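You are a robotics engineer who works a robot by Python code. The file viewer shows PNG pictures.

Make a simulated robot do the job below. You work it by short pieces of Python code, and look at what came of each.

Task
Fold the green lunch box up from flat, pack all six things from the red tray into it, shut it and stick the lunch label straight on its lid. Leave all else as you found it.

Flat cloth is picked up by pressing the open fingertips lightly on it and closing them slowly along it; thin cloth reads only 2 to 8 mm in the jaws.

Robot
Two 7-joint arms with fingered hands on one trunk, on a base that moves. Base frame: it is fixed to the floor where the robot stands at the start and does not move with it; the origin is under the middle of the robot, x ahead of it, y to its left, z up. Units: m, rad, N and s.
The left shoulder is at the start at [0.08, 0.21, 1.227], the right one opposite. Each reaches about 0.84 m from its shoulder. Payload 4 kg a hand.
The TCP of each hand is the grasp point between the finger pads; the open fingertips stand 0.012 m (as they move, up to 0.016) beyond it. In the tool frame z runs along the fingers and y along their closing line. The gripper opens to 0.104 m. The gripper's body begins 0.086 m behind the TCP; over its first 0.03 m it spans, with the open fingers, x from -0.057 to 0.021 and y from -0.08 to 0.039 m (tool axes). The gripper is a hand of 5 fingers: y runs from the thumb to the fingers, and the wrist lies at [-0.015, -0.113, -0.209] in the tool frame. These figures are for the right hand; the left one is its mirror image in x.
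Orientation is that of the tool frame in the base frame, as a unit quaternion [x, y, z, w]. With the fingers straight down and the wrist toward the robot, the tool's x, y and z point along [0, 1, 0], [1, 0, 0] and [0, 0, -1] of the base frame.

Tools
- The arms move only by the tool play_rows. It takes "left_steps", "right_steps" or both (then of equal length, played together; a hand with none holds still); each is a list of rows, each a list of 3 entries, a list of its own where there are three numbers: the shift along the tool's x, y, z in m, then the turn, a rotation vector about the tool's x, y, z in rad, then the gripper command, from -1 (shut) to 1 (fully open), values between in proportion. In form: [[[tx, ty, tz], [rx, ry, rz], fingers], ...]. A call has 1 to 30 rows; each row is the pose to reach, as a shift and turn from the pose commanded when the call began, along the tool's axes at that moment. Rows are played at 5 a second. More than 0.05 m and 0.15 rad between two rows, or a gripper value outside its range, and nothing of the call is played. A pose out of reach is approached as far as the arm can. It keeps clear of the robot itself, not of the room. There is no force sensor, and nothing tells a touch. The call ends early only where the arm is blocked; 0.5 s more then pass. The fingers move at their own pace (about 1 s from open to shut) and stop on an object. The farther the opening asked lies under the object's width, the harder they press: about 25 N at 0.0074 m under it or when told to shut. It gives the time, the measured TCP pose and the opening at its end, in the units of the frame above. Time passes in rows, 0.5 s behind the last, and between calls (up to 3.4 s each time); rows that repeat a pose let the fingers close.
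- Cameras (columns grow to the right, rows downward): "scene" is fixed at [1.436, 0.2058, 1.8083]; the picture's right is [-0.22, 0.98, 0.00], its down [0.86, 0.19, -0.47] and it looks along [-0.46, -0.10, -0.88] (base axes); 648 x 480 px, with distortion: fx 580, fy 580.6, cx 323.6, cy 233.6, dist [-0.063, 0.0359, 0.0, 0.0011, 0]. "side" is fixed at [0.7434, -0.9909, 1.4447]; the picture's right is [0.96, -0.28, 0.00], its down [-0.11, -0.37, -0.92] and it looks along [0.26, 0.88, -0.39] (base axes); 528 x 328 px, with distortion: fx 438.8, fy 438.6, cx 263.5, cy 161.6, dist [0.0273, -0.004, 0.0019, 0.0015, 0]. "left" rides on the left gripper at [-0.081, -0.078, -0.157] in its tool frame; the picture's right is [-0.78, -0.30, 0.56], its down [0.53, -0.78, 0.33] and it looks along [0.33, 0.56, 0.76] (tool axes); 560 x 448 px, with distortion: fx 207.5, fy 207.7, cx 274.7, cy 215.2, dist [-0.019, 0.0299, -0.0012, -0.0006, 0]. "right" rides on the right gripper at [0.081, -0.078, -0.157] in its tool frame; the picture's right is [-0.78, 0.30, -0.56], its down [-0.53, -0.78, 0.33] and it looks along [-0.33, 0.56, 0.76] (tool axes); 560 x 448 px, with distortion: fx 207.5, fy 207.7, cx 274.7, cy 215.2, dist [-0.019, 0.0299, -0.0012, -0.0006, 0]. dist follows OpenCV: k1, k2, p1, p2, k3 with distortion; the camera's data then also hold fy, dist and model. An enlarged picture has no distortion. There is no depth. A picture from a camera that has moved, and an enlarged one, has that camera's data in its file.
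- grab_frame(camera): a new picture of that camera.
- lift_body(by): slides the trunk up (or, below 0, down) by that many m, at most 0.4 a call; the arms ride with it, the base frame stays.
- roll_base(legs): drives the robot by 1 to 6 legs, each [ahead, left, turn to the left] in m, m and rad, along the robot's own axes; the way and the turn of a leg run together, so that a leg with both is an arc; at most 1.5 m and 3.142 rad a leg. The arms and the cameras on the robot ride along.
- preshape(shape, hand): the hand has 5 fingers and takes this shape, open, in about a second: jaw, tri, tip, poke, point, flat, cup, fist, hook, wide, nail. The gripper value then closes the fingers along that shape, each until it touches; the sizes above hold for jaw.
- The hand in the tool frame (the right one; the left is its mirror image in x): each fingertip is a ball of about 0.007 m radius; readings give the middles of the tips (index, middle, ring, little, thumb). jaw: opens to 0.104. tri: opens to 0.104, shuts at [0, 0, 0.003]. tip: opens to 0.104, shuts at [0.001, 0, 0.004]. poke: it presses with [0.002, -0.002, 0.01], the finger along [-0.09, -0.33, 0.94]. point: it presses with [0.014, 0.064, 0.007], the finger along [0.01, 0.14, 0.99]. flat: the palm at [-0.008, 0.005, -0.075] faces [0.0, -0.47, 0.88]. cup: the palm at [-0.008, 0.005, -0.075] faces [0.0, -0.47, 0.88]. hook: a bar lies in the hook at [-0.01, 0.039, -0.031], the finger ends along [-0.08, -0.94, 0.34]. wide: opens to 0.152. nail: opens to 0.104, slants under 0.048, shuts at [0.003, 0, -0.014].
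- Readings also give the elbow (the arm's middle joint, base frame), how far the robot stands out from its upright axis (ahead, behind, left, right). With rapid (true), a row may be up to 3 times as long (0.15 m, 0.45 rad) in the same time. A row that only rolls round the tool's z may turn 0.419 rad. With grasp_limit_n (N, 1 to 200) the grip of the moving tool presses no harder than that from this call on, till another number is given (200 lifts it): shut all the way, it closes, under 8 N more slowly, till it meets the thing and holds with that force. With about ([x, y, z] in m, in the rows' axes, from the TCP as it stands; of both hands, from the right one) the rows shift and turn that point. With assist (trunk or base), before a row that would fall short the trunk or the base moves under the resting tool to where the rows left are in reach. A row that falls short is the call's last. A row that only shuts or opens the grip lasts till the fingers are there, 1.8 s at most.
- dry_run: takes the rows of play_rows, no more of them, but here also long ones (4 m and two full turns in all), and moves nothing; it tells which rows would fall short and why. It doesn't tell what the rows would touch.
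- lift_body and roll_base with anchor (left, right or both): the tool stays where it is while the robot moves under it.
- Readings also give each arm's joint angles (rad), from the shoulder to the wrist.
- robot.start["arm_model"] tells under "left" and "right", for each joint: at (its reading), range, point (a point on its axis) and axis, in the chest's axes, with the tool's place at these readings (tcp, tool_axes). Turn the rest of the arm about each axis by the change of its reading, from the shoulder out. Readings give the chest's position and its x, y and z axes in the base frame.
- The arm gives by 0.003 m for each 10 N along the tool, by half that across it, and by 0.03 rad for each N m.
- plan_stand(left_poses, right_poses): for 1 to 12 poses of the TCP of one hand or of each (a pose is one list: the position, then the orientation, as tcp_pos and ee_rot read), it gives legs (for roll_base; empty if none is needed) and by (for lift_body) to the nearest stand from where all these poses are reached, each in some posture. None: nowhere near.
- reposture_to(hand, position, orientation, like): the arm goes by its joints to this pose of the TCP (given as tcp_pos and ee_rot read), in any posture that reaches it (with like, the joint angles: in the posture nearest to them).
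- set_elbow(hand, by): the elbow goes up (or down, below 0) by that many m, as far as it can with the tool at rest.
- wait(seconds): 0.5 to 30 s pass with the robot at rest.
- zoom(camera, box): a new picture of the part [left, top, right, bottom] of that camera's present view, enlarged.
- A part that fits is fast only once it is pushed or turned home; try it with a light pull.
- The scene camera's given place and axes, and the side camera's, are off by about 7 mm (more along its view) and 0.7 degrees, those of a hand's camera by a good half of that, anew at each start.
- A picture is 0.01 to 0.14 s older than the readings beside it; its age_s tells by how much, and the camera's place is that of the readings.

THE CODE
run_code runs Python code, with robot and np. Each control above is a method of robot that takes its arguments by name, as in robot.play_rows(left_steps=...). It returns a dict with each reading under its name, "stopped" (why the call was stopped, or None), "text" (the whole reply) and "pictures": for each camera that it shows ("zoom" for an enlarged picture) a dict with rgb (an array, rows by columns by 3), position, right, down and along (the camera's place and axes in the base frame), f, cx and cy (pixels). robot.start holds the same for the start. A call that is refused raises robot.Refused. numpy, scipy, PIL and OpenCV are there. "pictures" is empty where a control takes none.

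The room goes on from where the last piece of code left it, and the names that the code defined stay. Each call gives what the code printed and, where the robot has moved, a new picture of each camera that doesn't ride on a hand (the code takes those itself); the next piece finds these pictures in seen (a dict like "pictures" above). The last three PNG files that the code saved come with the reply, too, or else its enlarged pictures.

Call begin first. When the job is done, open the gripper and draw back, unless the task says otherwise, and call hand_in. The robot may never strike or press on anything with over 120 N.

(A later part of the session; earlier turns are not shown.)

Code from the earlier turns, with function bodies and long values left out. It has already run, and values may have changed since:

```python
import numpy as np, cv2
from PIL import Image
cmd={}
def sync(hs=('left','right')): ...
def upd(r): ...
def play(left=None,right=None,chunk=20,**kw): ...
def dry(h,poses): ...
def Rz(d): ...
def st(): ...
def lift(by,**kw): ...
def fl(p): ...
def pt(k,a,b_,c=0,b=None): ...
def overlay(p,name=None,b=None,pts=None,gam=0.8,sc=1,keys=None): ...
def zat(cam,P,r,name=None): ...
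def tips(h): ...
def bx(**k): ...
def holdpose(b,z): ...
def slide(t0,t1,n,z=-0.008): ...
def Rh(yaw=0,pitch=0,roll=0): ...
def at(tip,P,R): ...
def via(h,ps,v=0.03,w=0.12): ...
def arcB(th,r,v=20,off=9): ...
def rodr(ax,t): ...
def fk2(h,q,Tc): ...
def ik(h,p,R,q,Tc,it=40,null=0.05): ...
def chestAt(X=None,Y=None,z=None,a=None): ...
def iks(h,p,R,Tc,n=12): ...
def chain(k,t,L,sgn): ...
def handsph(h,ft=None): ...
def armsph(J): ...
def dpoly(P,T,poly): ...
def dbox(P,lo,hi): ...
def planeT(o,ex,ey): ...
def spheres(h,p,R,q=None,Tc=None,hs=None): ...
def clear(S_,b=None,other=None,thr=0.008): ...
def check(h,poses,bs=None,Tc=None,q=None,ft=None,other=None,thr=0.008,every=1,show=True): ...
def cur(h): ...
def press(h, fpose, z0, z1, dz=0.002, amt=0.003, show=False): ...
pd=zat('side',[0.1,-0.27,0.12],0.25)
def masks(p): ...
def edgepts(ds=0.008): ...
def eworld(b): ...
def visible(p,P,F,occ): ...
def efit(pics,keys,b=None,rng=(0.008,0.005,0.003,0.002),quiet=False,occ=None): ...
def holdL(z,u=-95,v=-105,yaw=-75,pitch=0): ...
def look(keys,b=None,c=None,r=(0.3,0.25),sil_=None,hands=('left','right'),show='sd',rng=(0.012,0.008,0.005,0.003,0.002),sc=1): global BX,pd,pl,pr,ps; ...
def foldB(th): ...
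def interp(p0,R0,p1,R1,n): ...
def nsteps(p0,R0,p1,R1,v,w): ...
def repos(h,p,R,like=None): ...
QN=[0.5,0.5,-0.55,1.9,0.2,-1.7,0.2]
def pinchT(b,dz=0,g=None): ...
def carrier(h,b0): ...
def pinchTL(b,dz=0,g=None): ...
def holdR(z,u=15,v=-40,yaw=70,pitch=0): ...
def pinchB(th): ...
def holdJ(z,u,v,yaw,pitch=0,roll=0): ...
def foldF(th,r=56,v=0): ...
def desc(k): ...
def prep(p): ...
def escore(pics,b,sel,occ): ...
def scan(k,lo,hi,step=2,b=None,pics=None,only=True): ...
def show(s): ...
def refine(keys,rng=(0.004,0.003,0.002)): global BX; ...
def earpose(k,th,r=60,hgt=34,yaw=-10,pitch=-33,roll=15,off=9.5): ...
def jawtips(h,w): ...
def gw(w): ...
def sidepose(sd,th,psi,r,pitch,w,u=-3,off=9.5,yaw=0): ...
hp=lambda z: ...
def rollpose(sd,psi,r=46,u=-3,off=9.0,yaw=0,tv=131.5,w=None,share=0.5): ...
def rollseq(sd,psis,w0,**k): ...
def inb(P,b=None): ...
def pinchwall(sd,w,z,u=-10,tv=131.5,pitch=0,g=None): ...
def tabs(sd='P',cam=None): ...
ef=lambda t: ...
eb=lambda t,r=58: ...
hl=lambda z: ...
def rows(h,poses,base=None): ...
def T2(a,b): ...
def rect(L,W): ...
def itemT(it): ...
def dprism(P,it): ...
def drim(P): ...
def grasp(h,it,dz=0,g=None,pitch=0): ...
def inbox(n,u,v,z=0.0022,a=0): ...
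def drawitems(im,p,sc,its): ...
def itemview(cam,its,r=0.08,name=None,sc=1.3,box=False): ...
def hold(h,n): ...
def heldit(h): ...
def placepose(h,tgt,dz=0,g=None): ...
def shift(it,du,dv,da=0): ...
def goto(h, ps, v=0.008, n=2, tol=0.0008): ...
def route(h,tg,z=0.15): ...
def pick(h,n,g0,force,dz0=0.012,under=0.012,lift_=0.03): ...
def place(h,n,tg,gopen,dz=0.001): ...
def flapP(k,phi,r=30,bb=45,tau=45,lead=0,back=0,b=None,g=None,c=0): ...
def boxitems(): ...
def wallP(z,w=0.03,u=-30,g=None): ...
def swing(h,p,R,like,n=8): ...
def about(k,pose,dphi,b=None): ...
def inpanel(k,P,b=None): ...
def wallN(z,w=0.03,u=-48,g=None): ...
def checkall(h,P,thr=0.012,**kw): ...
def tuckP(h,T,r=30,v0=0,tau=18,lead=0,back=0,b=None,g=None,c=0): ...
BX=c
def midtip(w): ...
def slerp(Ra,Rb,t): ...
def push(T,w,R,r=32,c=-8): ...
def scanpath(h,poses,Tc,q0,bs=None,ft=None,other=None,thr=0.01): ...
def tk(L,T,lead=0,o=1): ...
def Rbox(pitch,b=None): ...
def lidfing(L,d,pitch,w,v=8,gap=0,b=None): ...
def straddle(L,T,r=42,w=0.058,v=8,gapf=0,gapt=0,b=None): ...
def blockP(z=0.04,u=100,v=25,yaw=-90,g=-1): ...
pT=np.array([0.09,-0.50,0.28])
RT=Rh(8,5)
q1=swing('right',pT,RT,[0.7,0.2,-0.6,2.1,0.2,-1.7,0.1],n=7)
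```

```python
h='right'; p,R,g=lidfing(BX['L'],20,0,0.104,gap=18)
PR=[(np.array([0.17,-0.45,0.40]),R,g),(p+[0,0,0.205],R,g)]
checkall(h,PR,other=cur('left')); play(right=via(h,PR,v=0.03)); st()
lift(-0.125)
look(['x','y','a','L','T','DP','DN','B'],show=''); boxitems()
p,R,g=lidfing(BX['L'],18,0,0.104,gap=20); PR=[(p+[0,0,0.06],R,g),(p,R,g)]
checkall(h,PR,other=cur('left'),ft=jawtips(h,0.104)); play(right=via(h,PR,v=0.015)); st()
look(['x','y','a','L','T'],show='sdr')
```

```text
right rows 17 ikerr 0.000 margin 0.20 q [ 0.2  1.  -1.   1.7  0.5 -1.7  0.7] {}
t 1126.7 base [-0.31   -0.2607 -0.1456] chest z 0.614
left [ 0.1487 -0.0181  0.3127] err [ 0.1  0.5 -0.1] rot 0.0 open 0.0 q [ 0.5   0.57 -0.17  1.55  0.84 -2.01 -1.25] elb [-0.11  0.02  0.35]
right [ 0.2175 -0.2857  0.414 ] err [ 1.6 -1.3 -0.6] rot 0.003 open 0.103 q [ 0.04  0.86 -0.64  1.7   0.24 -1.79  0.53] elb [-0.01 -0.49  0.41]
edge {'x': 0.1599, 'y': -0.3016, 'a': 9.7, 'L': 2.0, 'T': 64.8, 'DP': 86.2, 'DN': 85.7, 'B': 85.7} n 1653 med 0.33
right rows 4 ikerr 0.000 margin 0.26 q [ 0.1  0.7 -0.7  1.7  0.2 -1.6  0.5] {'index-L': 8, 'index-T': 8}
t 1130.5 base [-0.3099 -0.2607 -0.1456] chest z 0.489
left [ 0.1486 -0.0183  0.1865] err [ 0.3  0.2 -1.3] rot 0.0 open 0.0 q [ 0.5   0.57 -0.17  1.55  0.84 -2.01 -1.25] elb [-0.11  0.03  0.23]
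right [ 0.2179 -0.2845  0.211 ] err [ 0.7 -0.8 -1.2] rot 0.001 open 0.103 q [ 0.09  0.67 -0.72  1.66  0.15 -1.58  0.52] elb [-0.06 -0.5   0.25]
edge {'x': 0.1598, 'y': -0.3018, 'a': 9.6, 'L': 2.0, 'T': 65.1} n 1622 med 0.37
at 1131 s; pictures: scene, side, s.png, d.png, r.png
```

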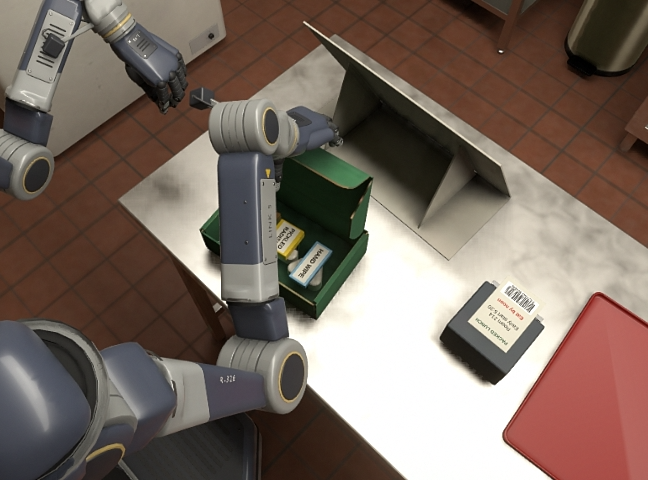

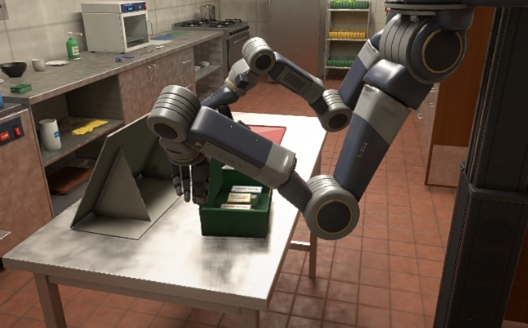

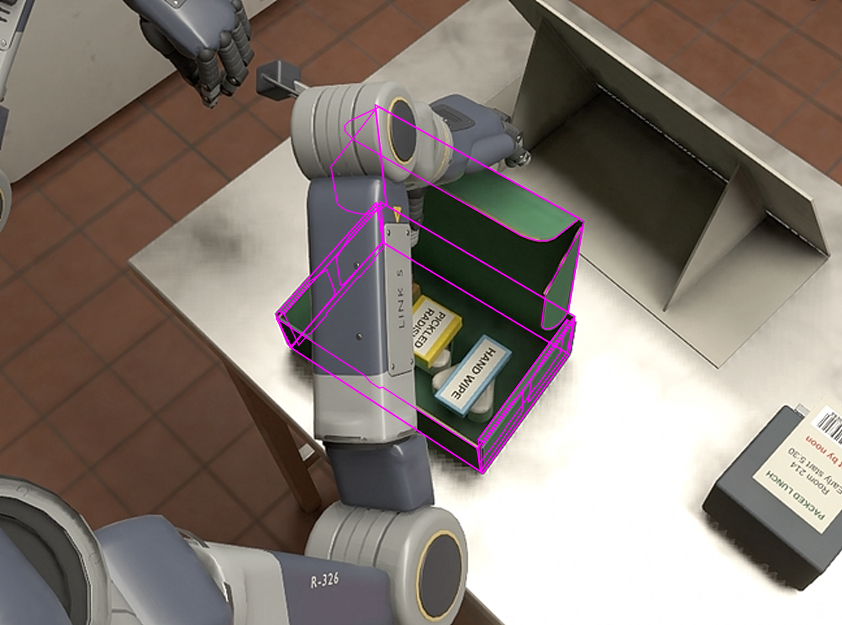

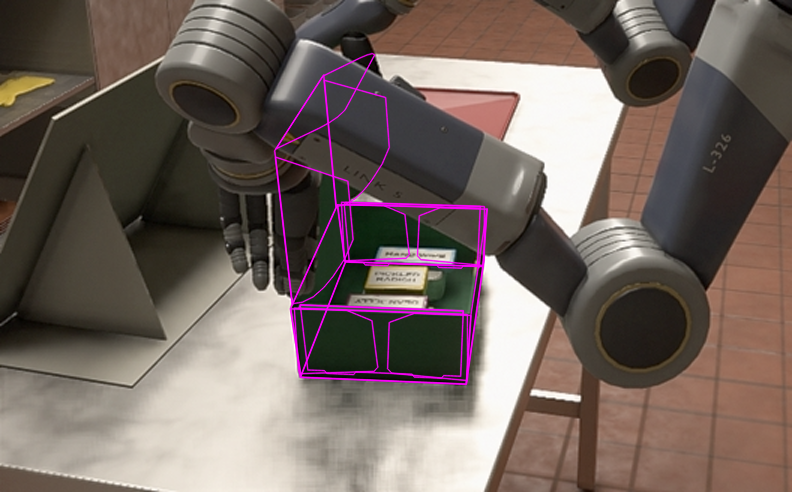

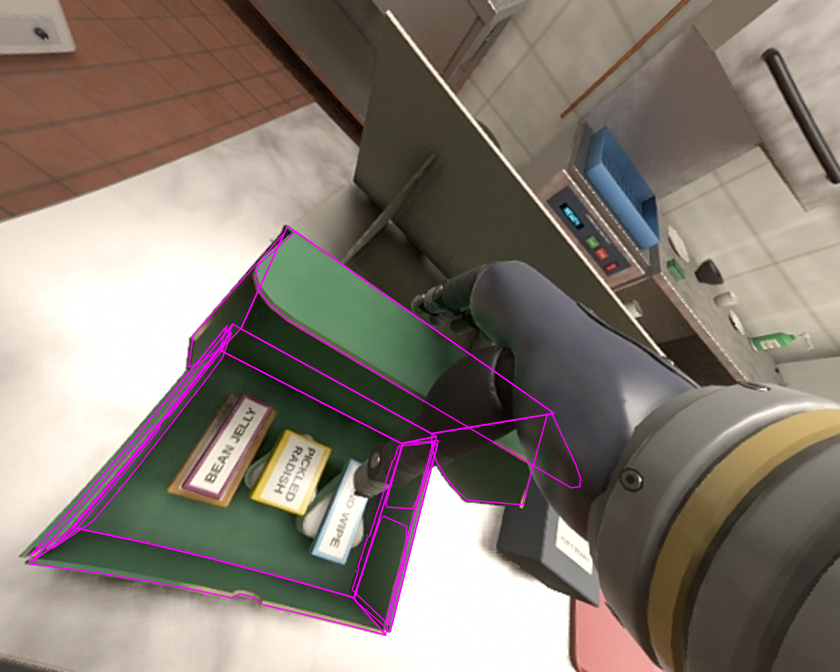

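```python
B1=bx(B=88)
P=[lidfing(L,18,0,0.104,gap=g_,b=B1) for L,g_ in ((0,10),(8,7),(16,4),(24,2),(32,1))]
play(right=via(h,P,v=0.012)); st()
BX.update(L=32,B=88); look(['x','y','a','L','B','T','DP','DN'],show='slr')
```

```text
t 1133.0 base [-0.3099 -0.2607 -0.1456] chest z 0.489
left [ 0.1484 -0.0183  0.1866] err [ 0.1  0.2 -1.2] rot 0.0 open 0.0 q [ 0.5   0.57 -0.17  1.55  0.84 -2.01 -1.25] elb [-0.11  0.03  0.23]
right [ 0.1212 -0.2993  0.2006] err [-0.6  0.8  0.4] rot 0.005 open 0.1042 q [ 0.2   0.39 -0.84  2.01 -0.01 -1.7   0.52] elb [-0.14 -0.51  0.21]
edge {'x': 0.1562, 'y': -0.3027, 'a': 9.2, 'L': 25.7, 'B': 90.0, 'T': 64.1, 'DP': 86.3, 'DN': 84.7} n 1309 med 0.31
at 1133 s; pictures: scene, side, s.png, l.png, r.png
```

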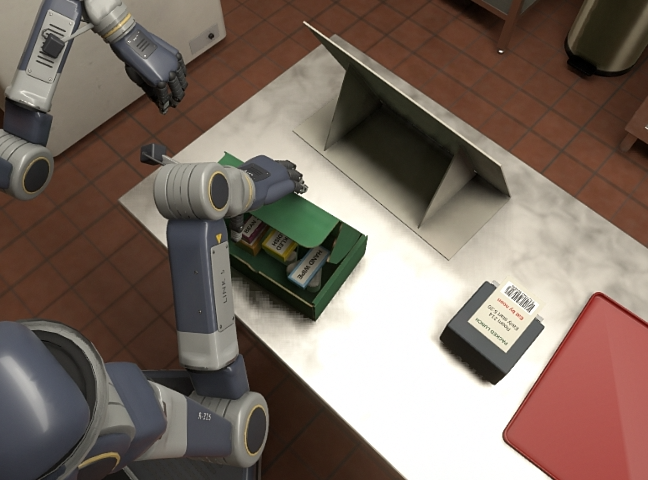

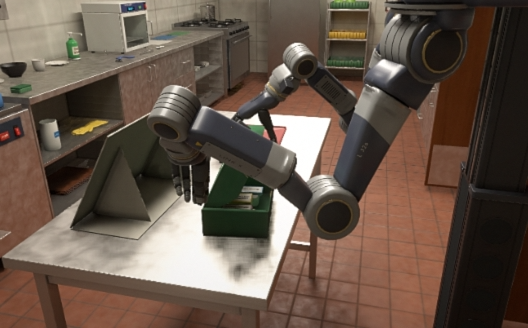

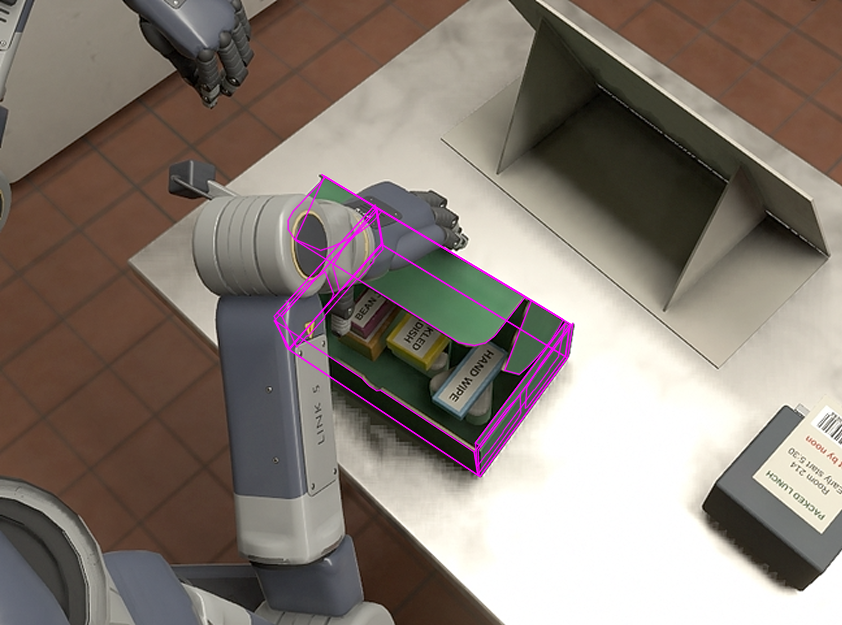

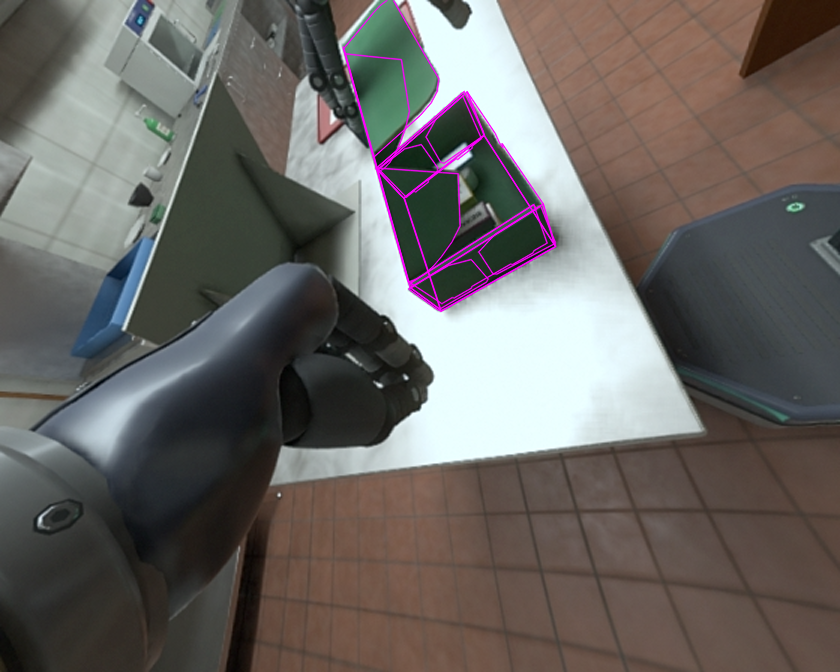

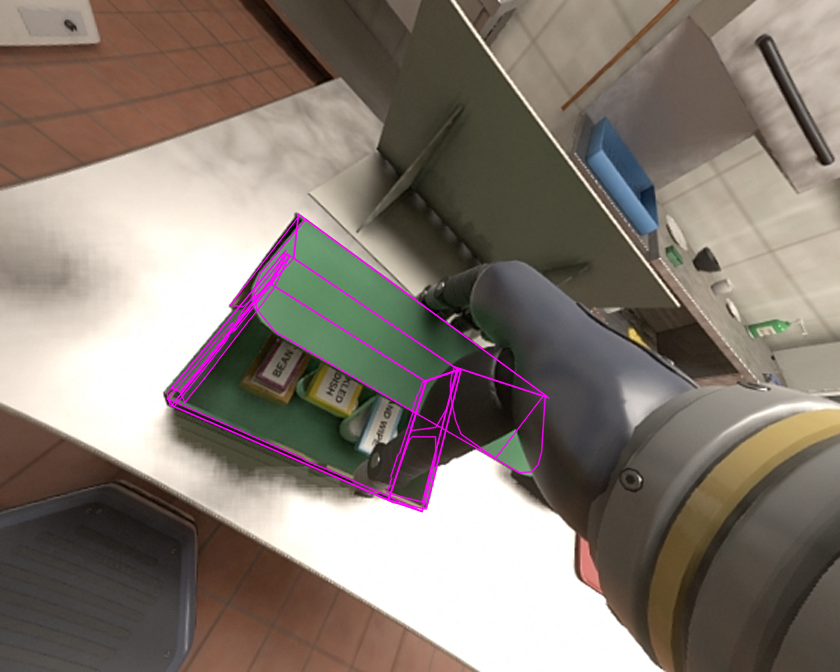

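```python
def zg(cam,P,r,name,gam=0.55,sc=1.3):
    p=zat(cam,P,r); im=(255*(p['rgb']/255.)**gam).astype(np.uint8); Image.fromarray(cv2.resize(im,None,fx=sc,fy=sc,interpolation=cv2.INTER_CUBIC)).save(name); return p
zg('scene',pt('base',50,-115,80),0.05,'a.png'); zg('left',pt('base',50,115,80),0.06,'b.png'); zg('side',pt('base',40,115,85),0.06,'c.png');
```

```text
at 1133 s; pictures: a.png, b.png, c.png
```

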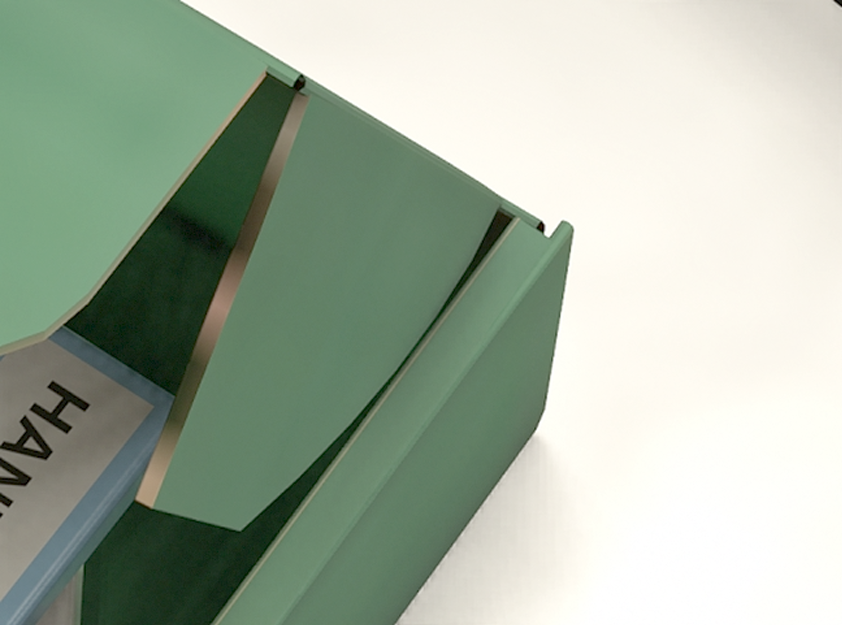

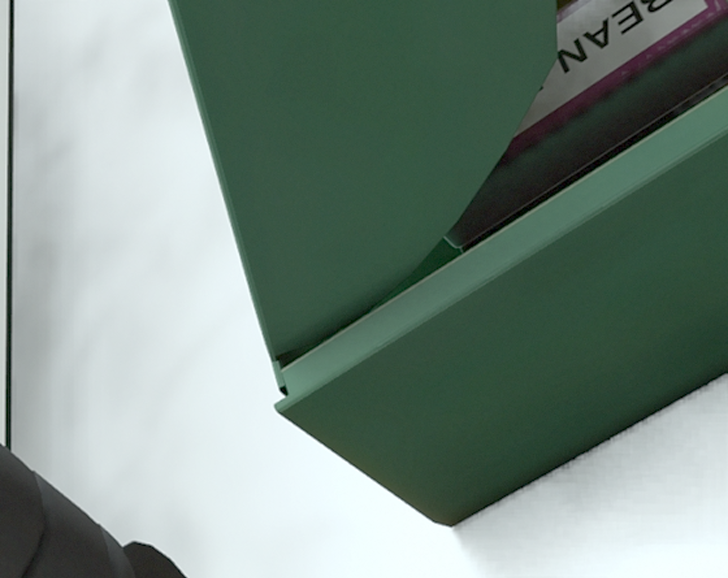

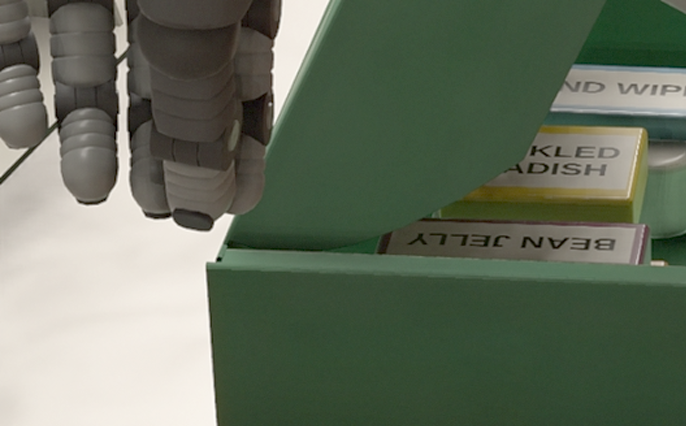

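```python
B1=dict(BX)
P=[lidfing(L,18,0,0.104,gap=g_,b=B1) for L,g_ in ((31,2),(37,1),(44,0))]
play(right=via(h,P,v=0.008)); st()
BX.update(L=43); look(['x','y','a','L','B','T','DP','DN'],show='')
zg('scene',pt('base',20,-115,80),0.07,'a.png'); zg('left',pt('base',20,115,80),0.08,'b.png'); overlay(pd,'c.png',sc=1.5);
```

```text
t 1134.7 base [-0.3099 -0.2607 -0.1456] chest z 0.489
left [ 0.1487 -0.0184  0.1865] err [ 0.4  0.  -1.3] rot 0.0 open 0.0 q [ 0.5   0.57 -0.17  1.55  0.84 -2.01 -1.25] elb [-0.11  0.03  0.23]
right [ 0.0883 -0.3063  0.1806] err [ 0.8 -0.5 -0.8] rot 0.005 open 0.1038 q [ 0.25  0.21 -0.9   2.1  -0.14 -1.65  0.47] elb [-0.19 -0.5   0.19]
edge {'x': 0.149, 'y': -0.3053, 'a': 7.9, 'L': 40.9, 'B': 89.6, 'T': 60.1, 'DP': 85.1, 'DN': 85.9} n 1395 med 0.29
at 1135 s; pictures: scene, side, a.png, b.png, c.png
```

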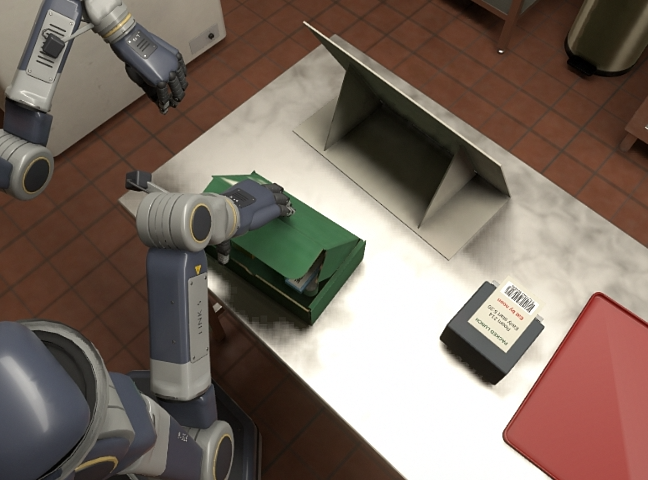

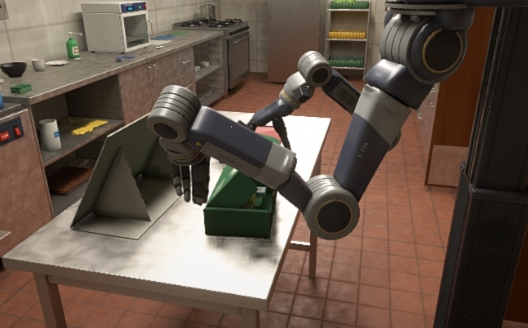

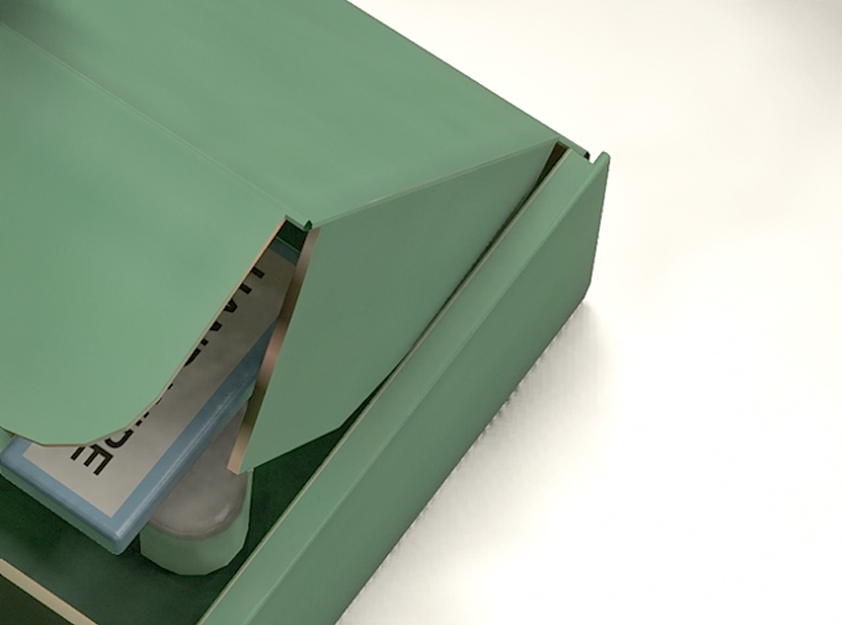

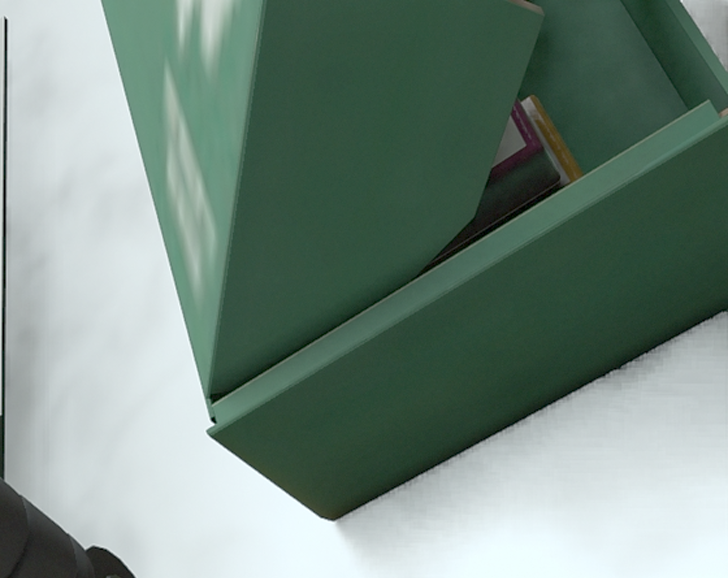

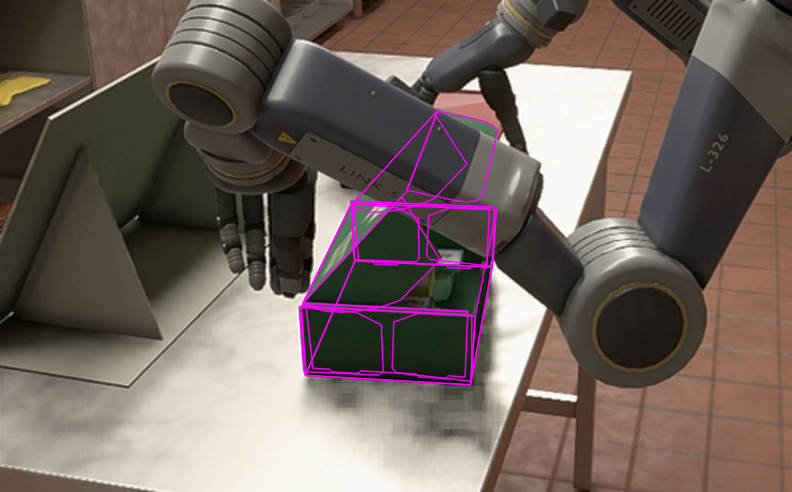

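```python
B1=dict(BX)
P=[lidfing(L,d,0,0.104,gap=0,b=B1) for L,d in ((46,16),(51,20),(56,24))]
print(inpanel('L',tips(h)), P[0][0]-cmd[h][0])
play(right=via(h,P,v=0.008)); st()
BX.update(L=56); look(['x','y','a','L','B','T','DP','DN'],show='sr'); boxitems(); print(inpanel('L',tips(h)))
PL=[blockP(0.17,u=110,v=110),blockP(0.12,u=105,v=35),blockP(0.04,u=103,v=30)]
checkall('left',PL,other=cur('right'),ft=jawtips('left',0.0))
```

```text
[[133.   15.2  -5.8]
 [130.3  -2.4  -5.9]
 [132.1 -19.   -9.3]
 [149.7 -34.6 -18.2]
 [207.9   6.7  82.6]] [-0.0112 -0.0015 -0.0012]
t 1136.4 base [-0.31   -0.2607 -0.1456] chest z 0.49
left [ 0.1485 -0.0182  0.1865] err [ 0.2  0.2 -1.3] rot 0.0 open 0.0 q [ 0.5   0.57 -0.17  1.54  0.84 -2.01 -1.25] elb [-0.11  0.02  0.22]
right [ 0.0669 -0.308   0.1592] err [0.3 0.6 1.1] rot 0.009 open 0.1013 q [ 0.28  0.02 -0.91  2.13 -0.27 -1.55  0.41] elb [-0.24 -0.48  0.19]
edge {'x': 0.1414, 'y': -0.3071, 'a': 7.6, 'L': 52.3, 'B': 89.5, 'T': 60.2, 'DP': 82.9, 'DN': 86.5} n 1349 med 0.29
[[126.1  15.3  -7.6]
 [123.6  -1.5  -6.7]
 [125.8 -18.2  -9.7]
 [141.5 -33.7 -21.7]
 [219.2   8.2  66.7]]
left rows 20 ikerr 0.000 margin 0.03 q [-0.1  0.7 -0.3  0.8  0.8 -1.3 -1.3] {}
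at 1136 s; pictures: scene, side, s.png, r.png
```

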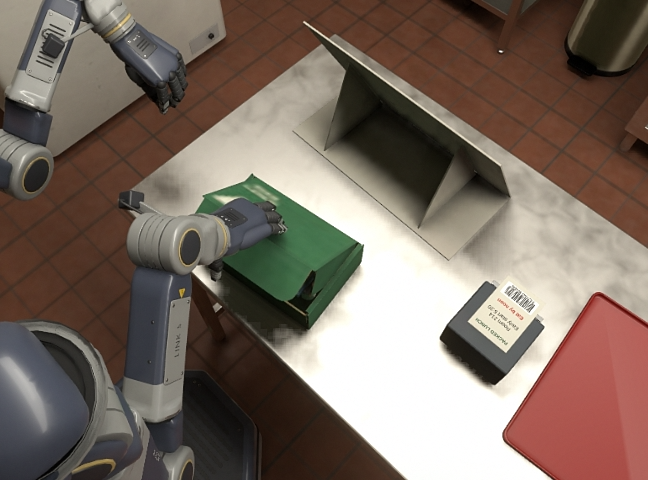

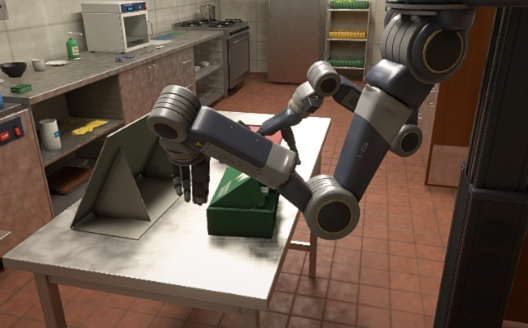

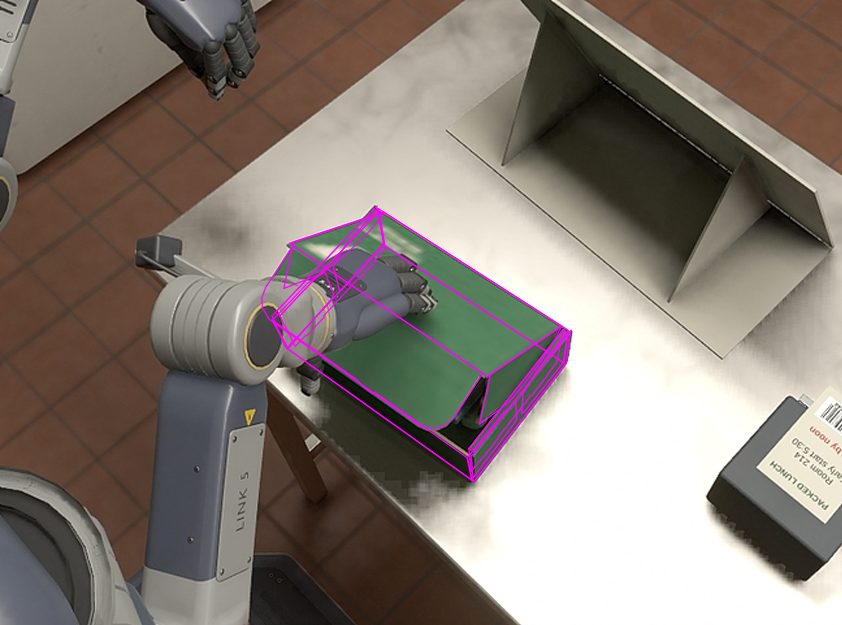

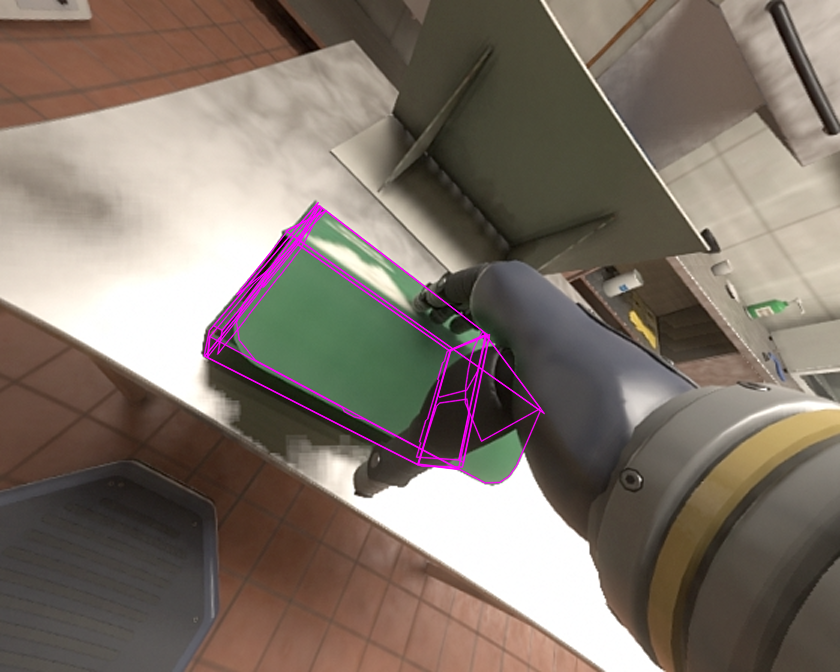

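```python
zg('left',pt('base',10,115,80),0.09,'a.png'); zg('scene',pt('base',0,-115,80),0.08,'b.png')
play(left=via('left',PL,v=0.025)); st()
look(['x','y','a','L','B','T'],show='d'); print(inb(tips('left')))
```

```text
t 1140.1 base [-0.3099 -0.2607 -0.1456] chest z 0.489
left [ 0.2439 -0.2565  0.0422] err [-0.6 -0.5 -1.8] rot 0.007 open 0.0 q [-0.07  0.73 -0.29  0.79  0.81 -1.27 -1.28] elb [-0.05 -0.05  0.25]
right [ 0.0672 -0.3085  0.1588] err [0.6 0.2 0.7] rot 0.009 open 0.101 q [ 0.28  0.02 -0.91  2.13 -0.27 -1.55  0.41] elb [-0.24 -0.48  0.19]
edge {'x': 0.1407, 'y': -0.3073, 'a': 7.8, 'L': 52.8, 'B': 89.3, 'T': 55.0} n 1091 med 0.27
[[103.   32.   37.1]
 [120.1  32.7  38.7]
 [135.4  32.5  42.1]
 [152.   30.4  54.9]
 [110.3  38.3  39.7]]
at 1140 s; pictures: scene, side, a.png, b.png, d.png
```

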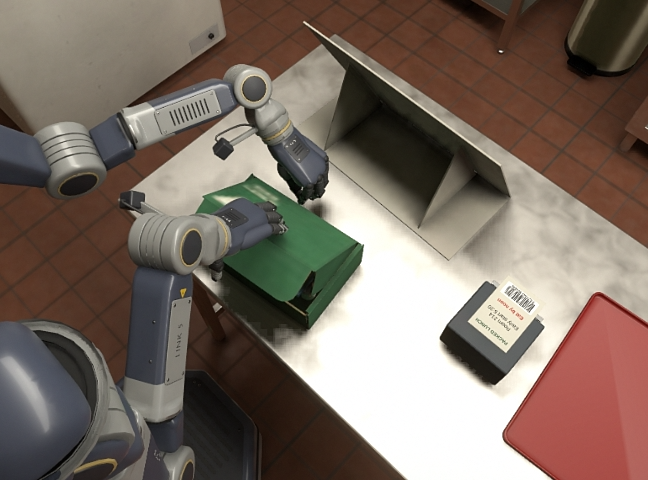

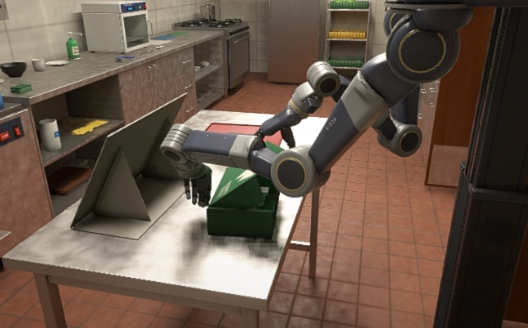

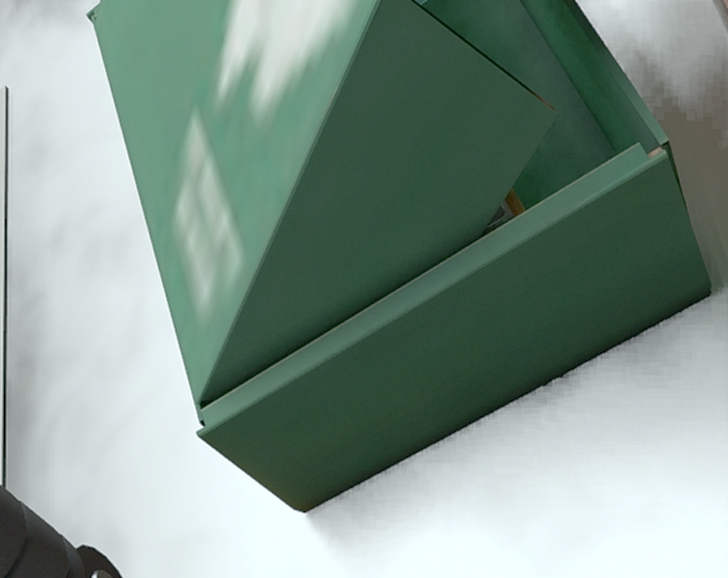

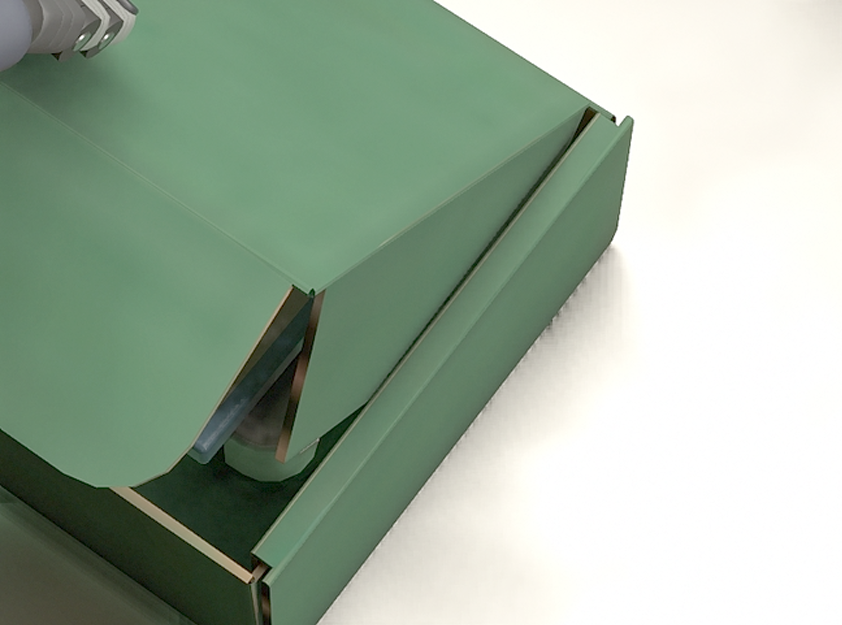

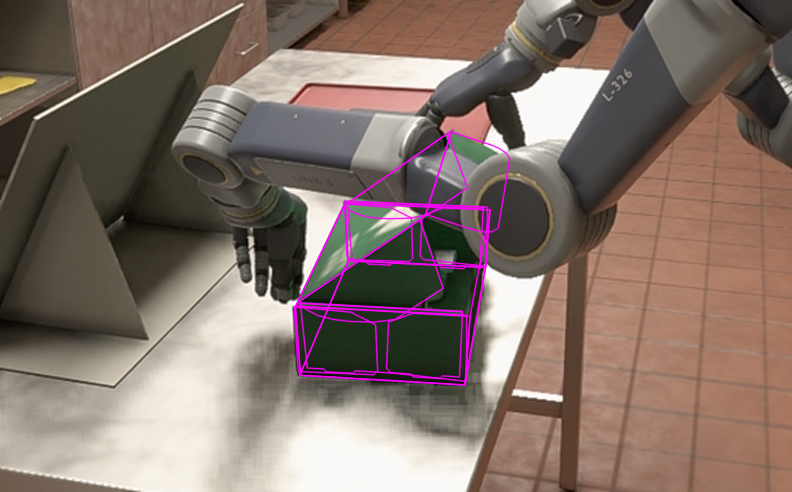

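```python
BX['T']=60; B1=dict(BX)
play(right=via(h,[lidfing(55,30,0,0.104,gap=-1.5,b=B1),lidfing(58,32,0,0.104,gap=-1.5,b=B1)],v=0.006))
r=upd(robot.set_elbow(hand='left',by=0.07)); sync(['left'])
BX['L']=58; look(['x','y','a','L','B','T'],show='')
play(left=via('left',[blockP(0.04,u=90.5,v=28)],v=0.006)); st()
look(['x','y','a','L','B','T'],show='sdr'); print(inb(tips('left'))); print(inpanel('L',tips(h)))
```

```text
edge {'x': 0.1425, 'y': -0.3069, 'a': 7.7, 'L': 56.0, 'B': 90.7, 'T': 53.3} n 1099 med 0.3
t 1143.6 base [-0.3099 -0.2607 -0.1456] chest z 0.489
left [ 0.2354 -0.2584  0.045 ] err [2.  0.9 1. ] rot 0.007 open 0.0 q [ 0.28  0.97 -1.39  0.87  1.57 -0.93 -1.09] elb [0.   0.04 0.31]
right [ 0.0631 -0.3108  0.15  ] err [ 0.8 -0.8  0.6] rot 0.009 open 0.1012 q [ 0.29 -0.04 -0.89  2.12 -0.3  -1.5   0.38] elb [-0.26 -0.48  0.19]
edge {'x': 0.1423, 'y': -0.3065, 'a': 7.7, 'L': 56.2, 'B': 90.6, 'T': 55.5} n 1069 med 0.31
[[ 92.7  30.8  39.9]
 [109.8  31.5  41.7]
 [124.9  31.4  45.2]
 [141.5  29.3  58.2]
 [ 99.9  37.1  42.5]]
[[123.   12.7  -8.8]
 [121.6  -4.7  -7.5]
 [122.5 -20.8 -10.7]
 [137.1 -36.4 -24.1]
 [222.3   5.8  57. ]]
at 1144 s; pictures: scene, side, s.png, d.png, r.png
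```

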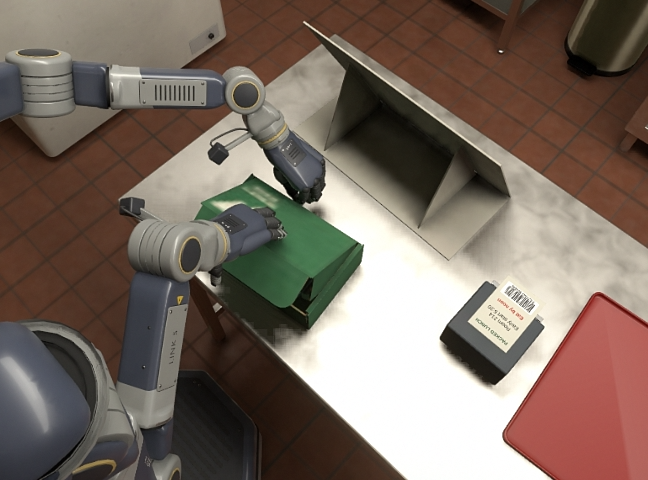

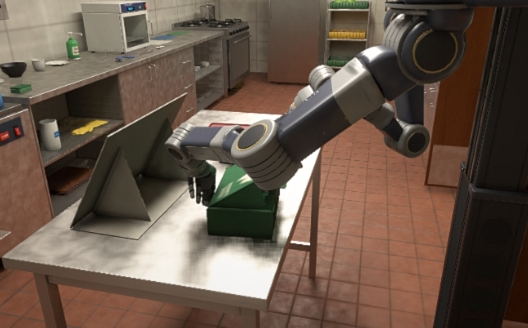

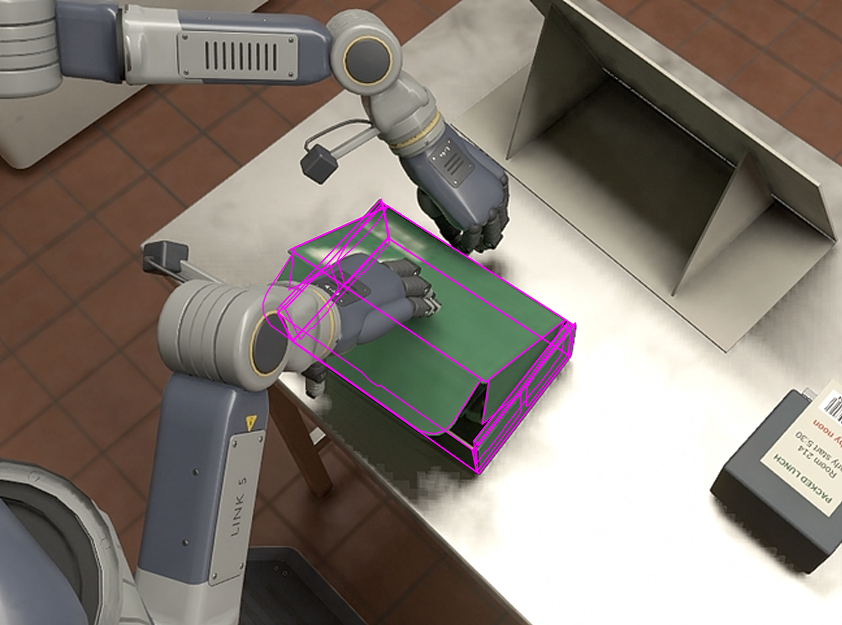

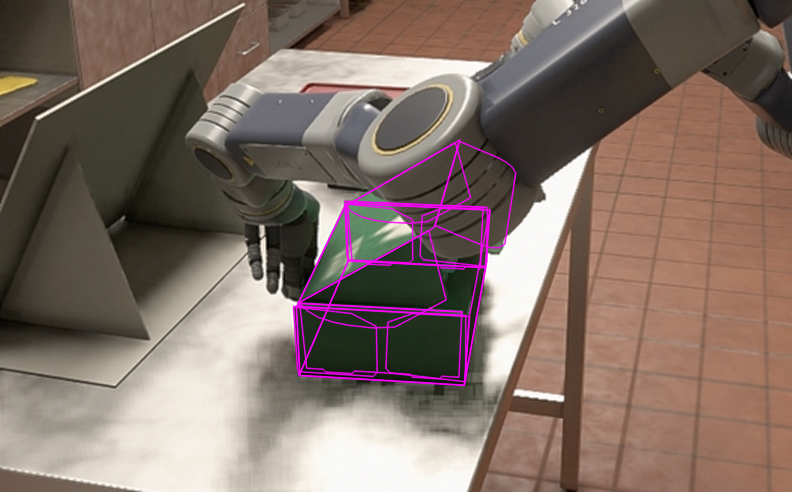

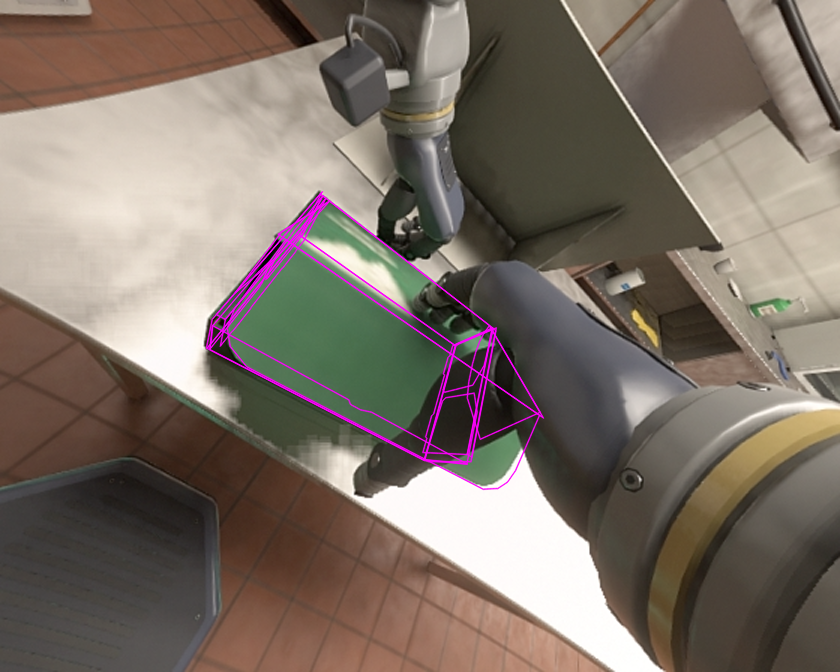

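```python
r=upd(robot.set_elbow(hand='left',by=0.10)); sync(['left']); st()
BX['T']=64; look(['x','y','a','L','B','T'],show='dr',rng=(0.005,0.003,0.002)); scan('T',45,80); print(inb(tips('left')))
```

```text
t 1145.2 base [-0.31   -0.2607 -0.1456] chest z 0.488
left [ 0.2354 -0.2605  0.0446] err [0. 0. 0.] rot 0.0 open 0.0 q [ 0.21  1.31 -2.11  0.87  2.48 -0.63 -1.3 ] elb [0.05 0.03 0.42]
right [ 0.0633 -0.311   0.15  ] err [ 1.1 -1.   0.6] rot 0.007 open 0.1012 q [ 0.29 -0.03 -0.9   2.13 -0.3  -1.5   0.38] elb [-0.26 -0.48  0.19]
edge {'x': 0.1424, 'y': -0.3067, 'a': 7.8, 'L': 56.2, 'B': 90.6, 'T': 60.0} n 1213 med 0.31
scan T 61.0 score 1.04 next 1.02 at 51
[[ 92.3  28.8  39.5]
 [109.4  29.5  41.3]
 [124.5  29.4  44.8]
 [141.1  27.3  57.8]
 [ 99.6  35.1  42.1]]
at 1145 s; pictures: scene, side, d.png, r.png
```

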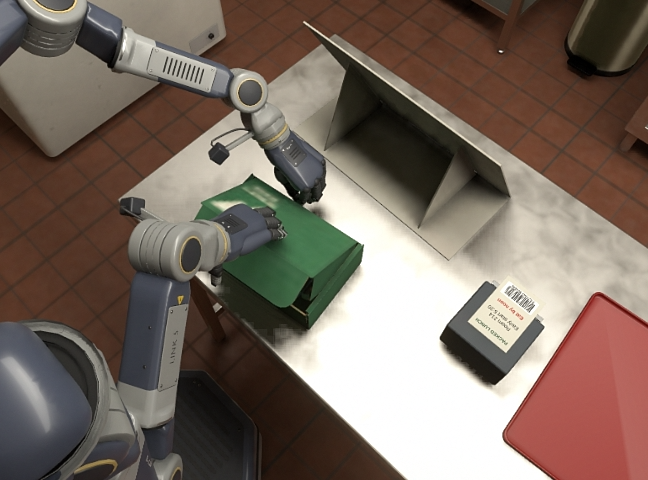

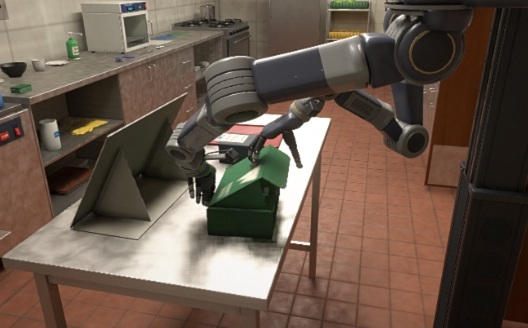

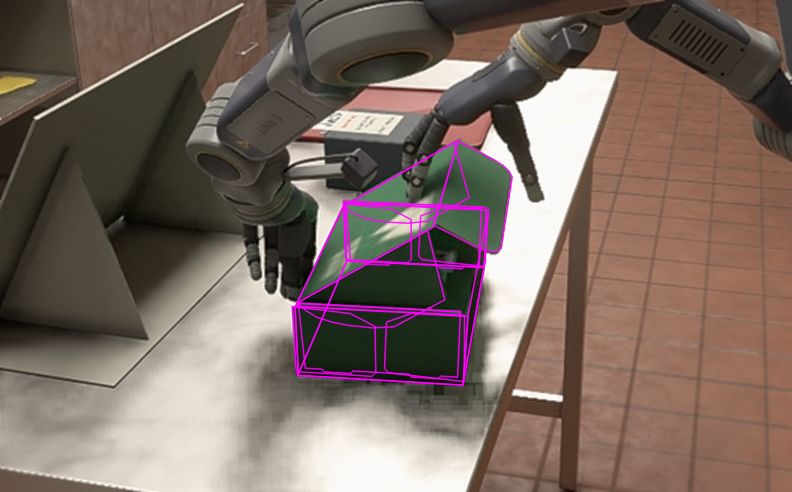

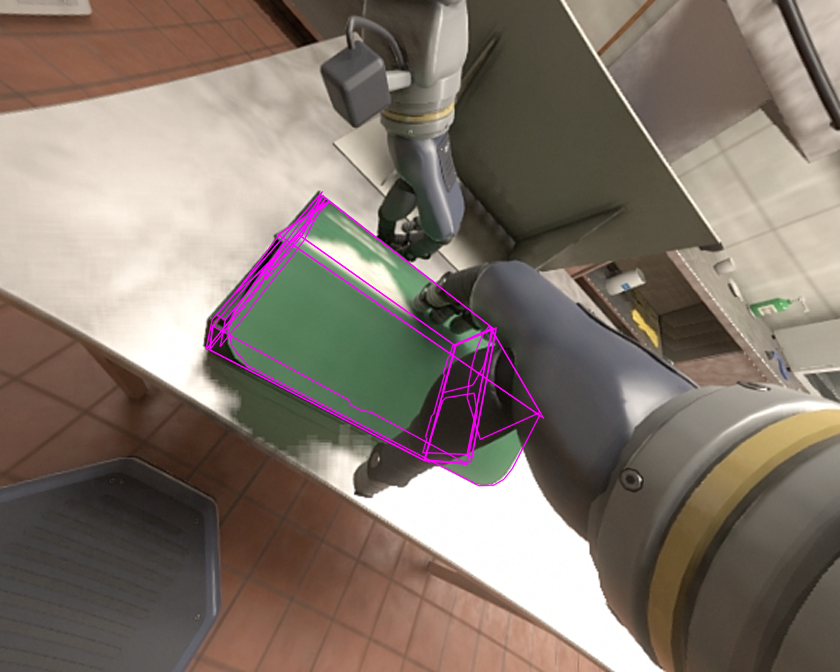

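```python
play(left=[(cmd['left'][0]+Rz(BX['a'])@[-0.003,0,0],cmd['left'][1])])
BX['T']=60.5; B1=dict(BX)
s0,d0,pi0=straddle(56.2,60.5,r=44,w=0.060,gapf=-1,b=B1); print(d0,pi0)
ws=np.linspace(0.104,0.060,8)[1:]
P=[lidfing(56.2,32+(d0-32)*(i+1)/7,pi0*(i+1)/7,w,gap=-1,b=B1) for i,w in enumerate(ws)]
print(P[-1][0]-s0[0])
play(right=P+[P[-1]]); print(inpanel('T',tips(h))[4],inpanel('L',tips(h))[:2])
P=[straddle(L,T,r=44,w=0.060,gapf=-1,gapt=-1.5,b=B1)[0] for L,T in ((56.5,65),(57,72),(57.5,79),(58,86))]
play(right=via(h,P,v=0.005,w=0.04)); st()
BX.update(L=58,T=84); look(['x','y','a','L','B','T'],show='sdr'); print(inpanel('T',tips(h))[4],inpanel('L',tips(h))[:2], inb(pt('T',67,0)))
```

```text
32.25 0.9977848472493664
[0.0001 0.     0.001 ]
[ 48.6   6.9 -12.7] [[118.7  14.2 -10.1]
 [114.7  -2.3 -14. ]]
t 1151.3 base [-0.31   -0.2607 -0.1456] chest z 0.491
left [ 0.2303 -0.262   0.0446] err [-2.1 -1.1  0. ] rot 0.002 open 0.0 q [ 0.22  1.31 -2.11  0.88  2.48 -0.62 -1.29] elb [0.05 0.03 0.42]
right [ 0.0911 -0.3056  0.1326] err [-1.7 -0.3 -0.1] rot 0.003 open 0.0682 q [ 0.34 -0.23 -0.85  2.05 -0.45 -1.07  0.33] elb [-0.31 -0.46  0.2 ]
edge {'x': 0.1408, 'y': -0.3067, 'a': 7.8, 'L': 60.9, 'B': 89.3, 'T': 82.1} n 1205 med 0.32
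[45.   8.5 -8.6] [[111.5  12.9  -7.8]
 [108.5  -3.1 -12.4]] [-94.8  -0.   97.2]
at 1151 s; pictures: scene, side, s.png, d.png, r.png
```

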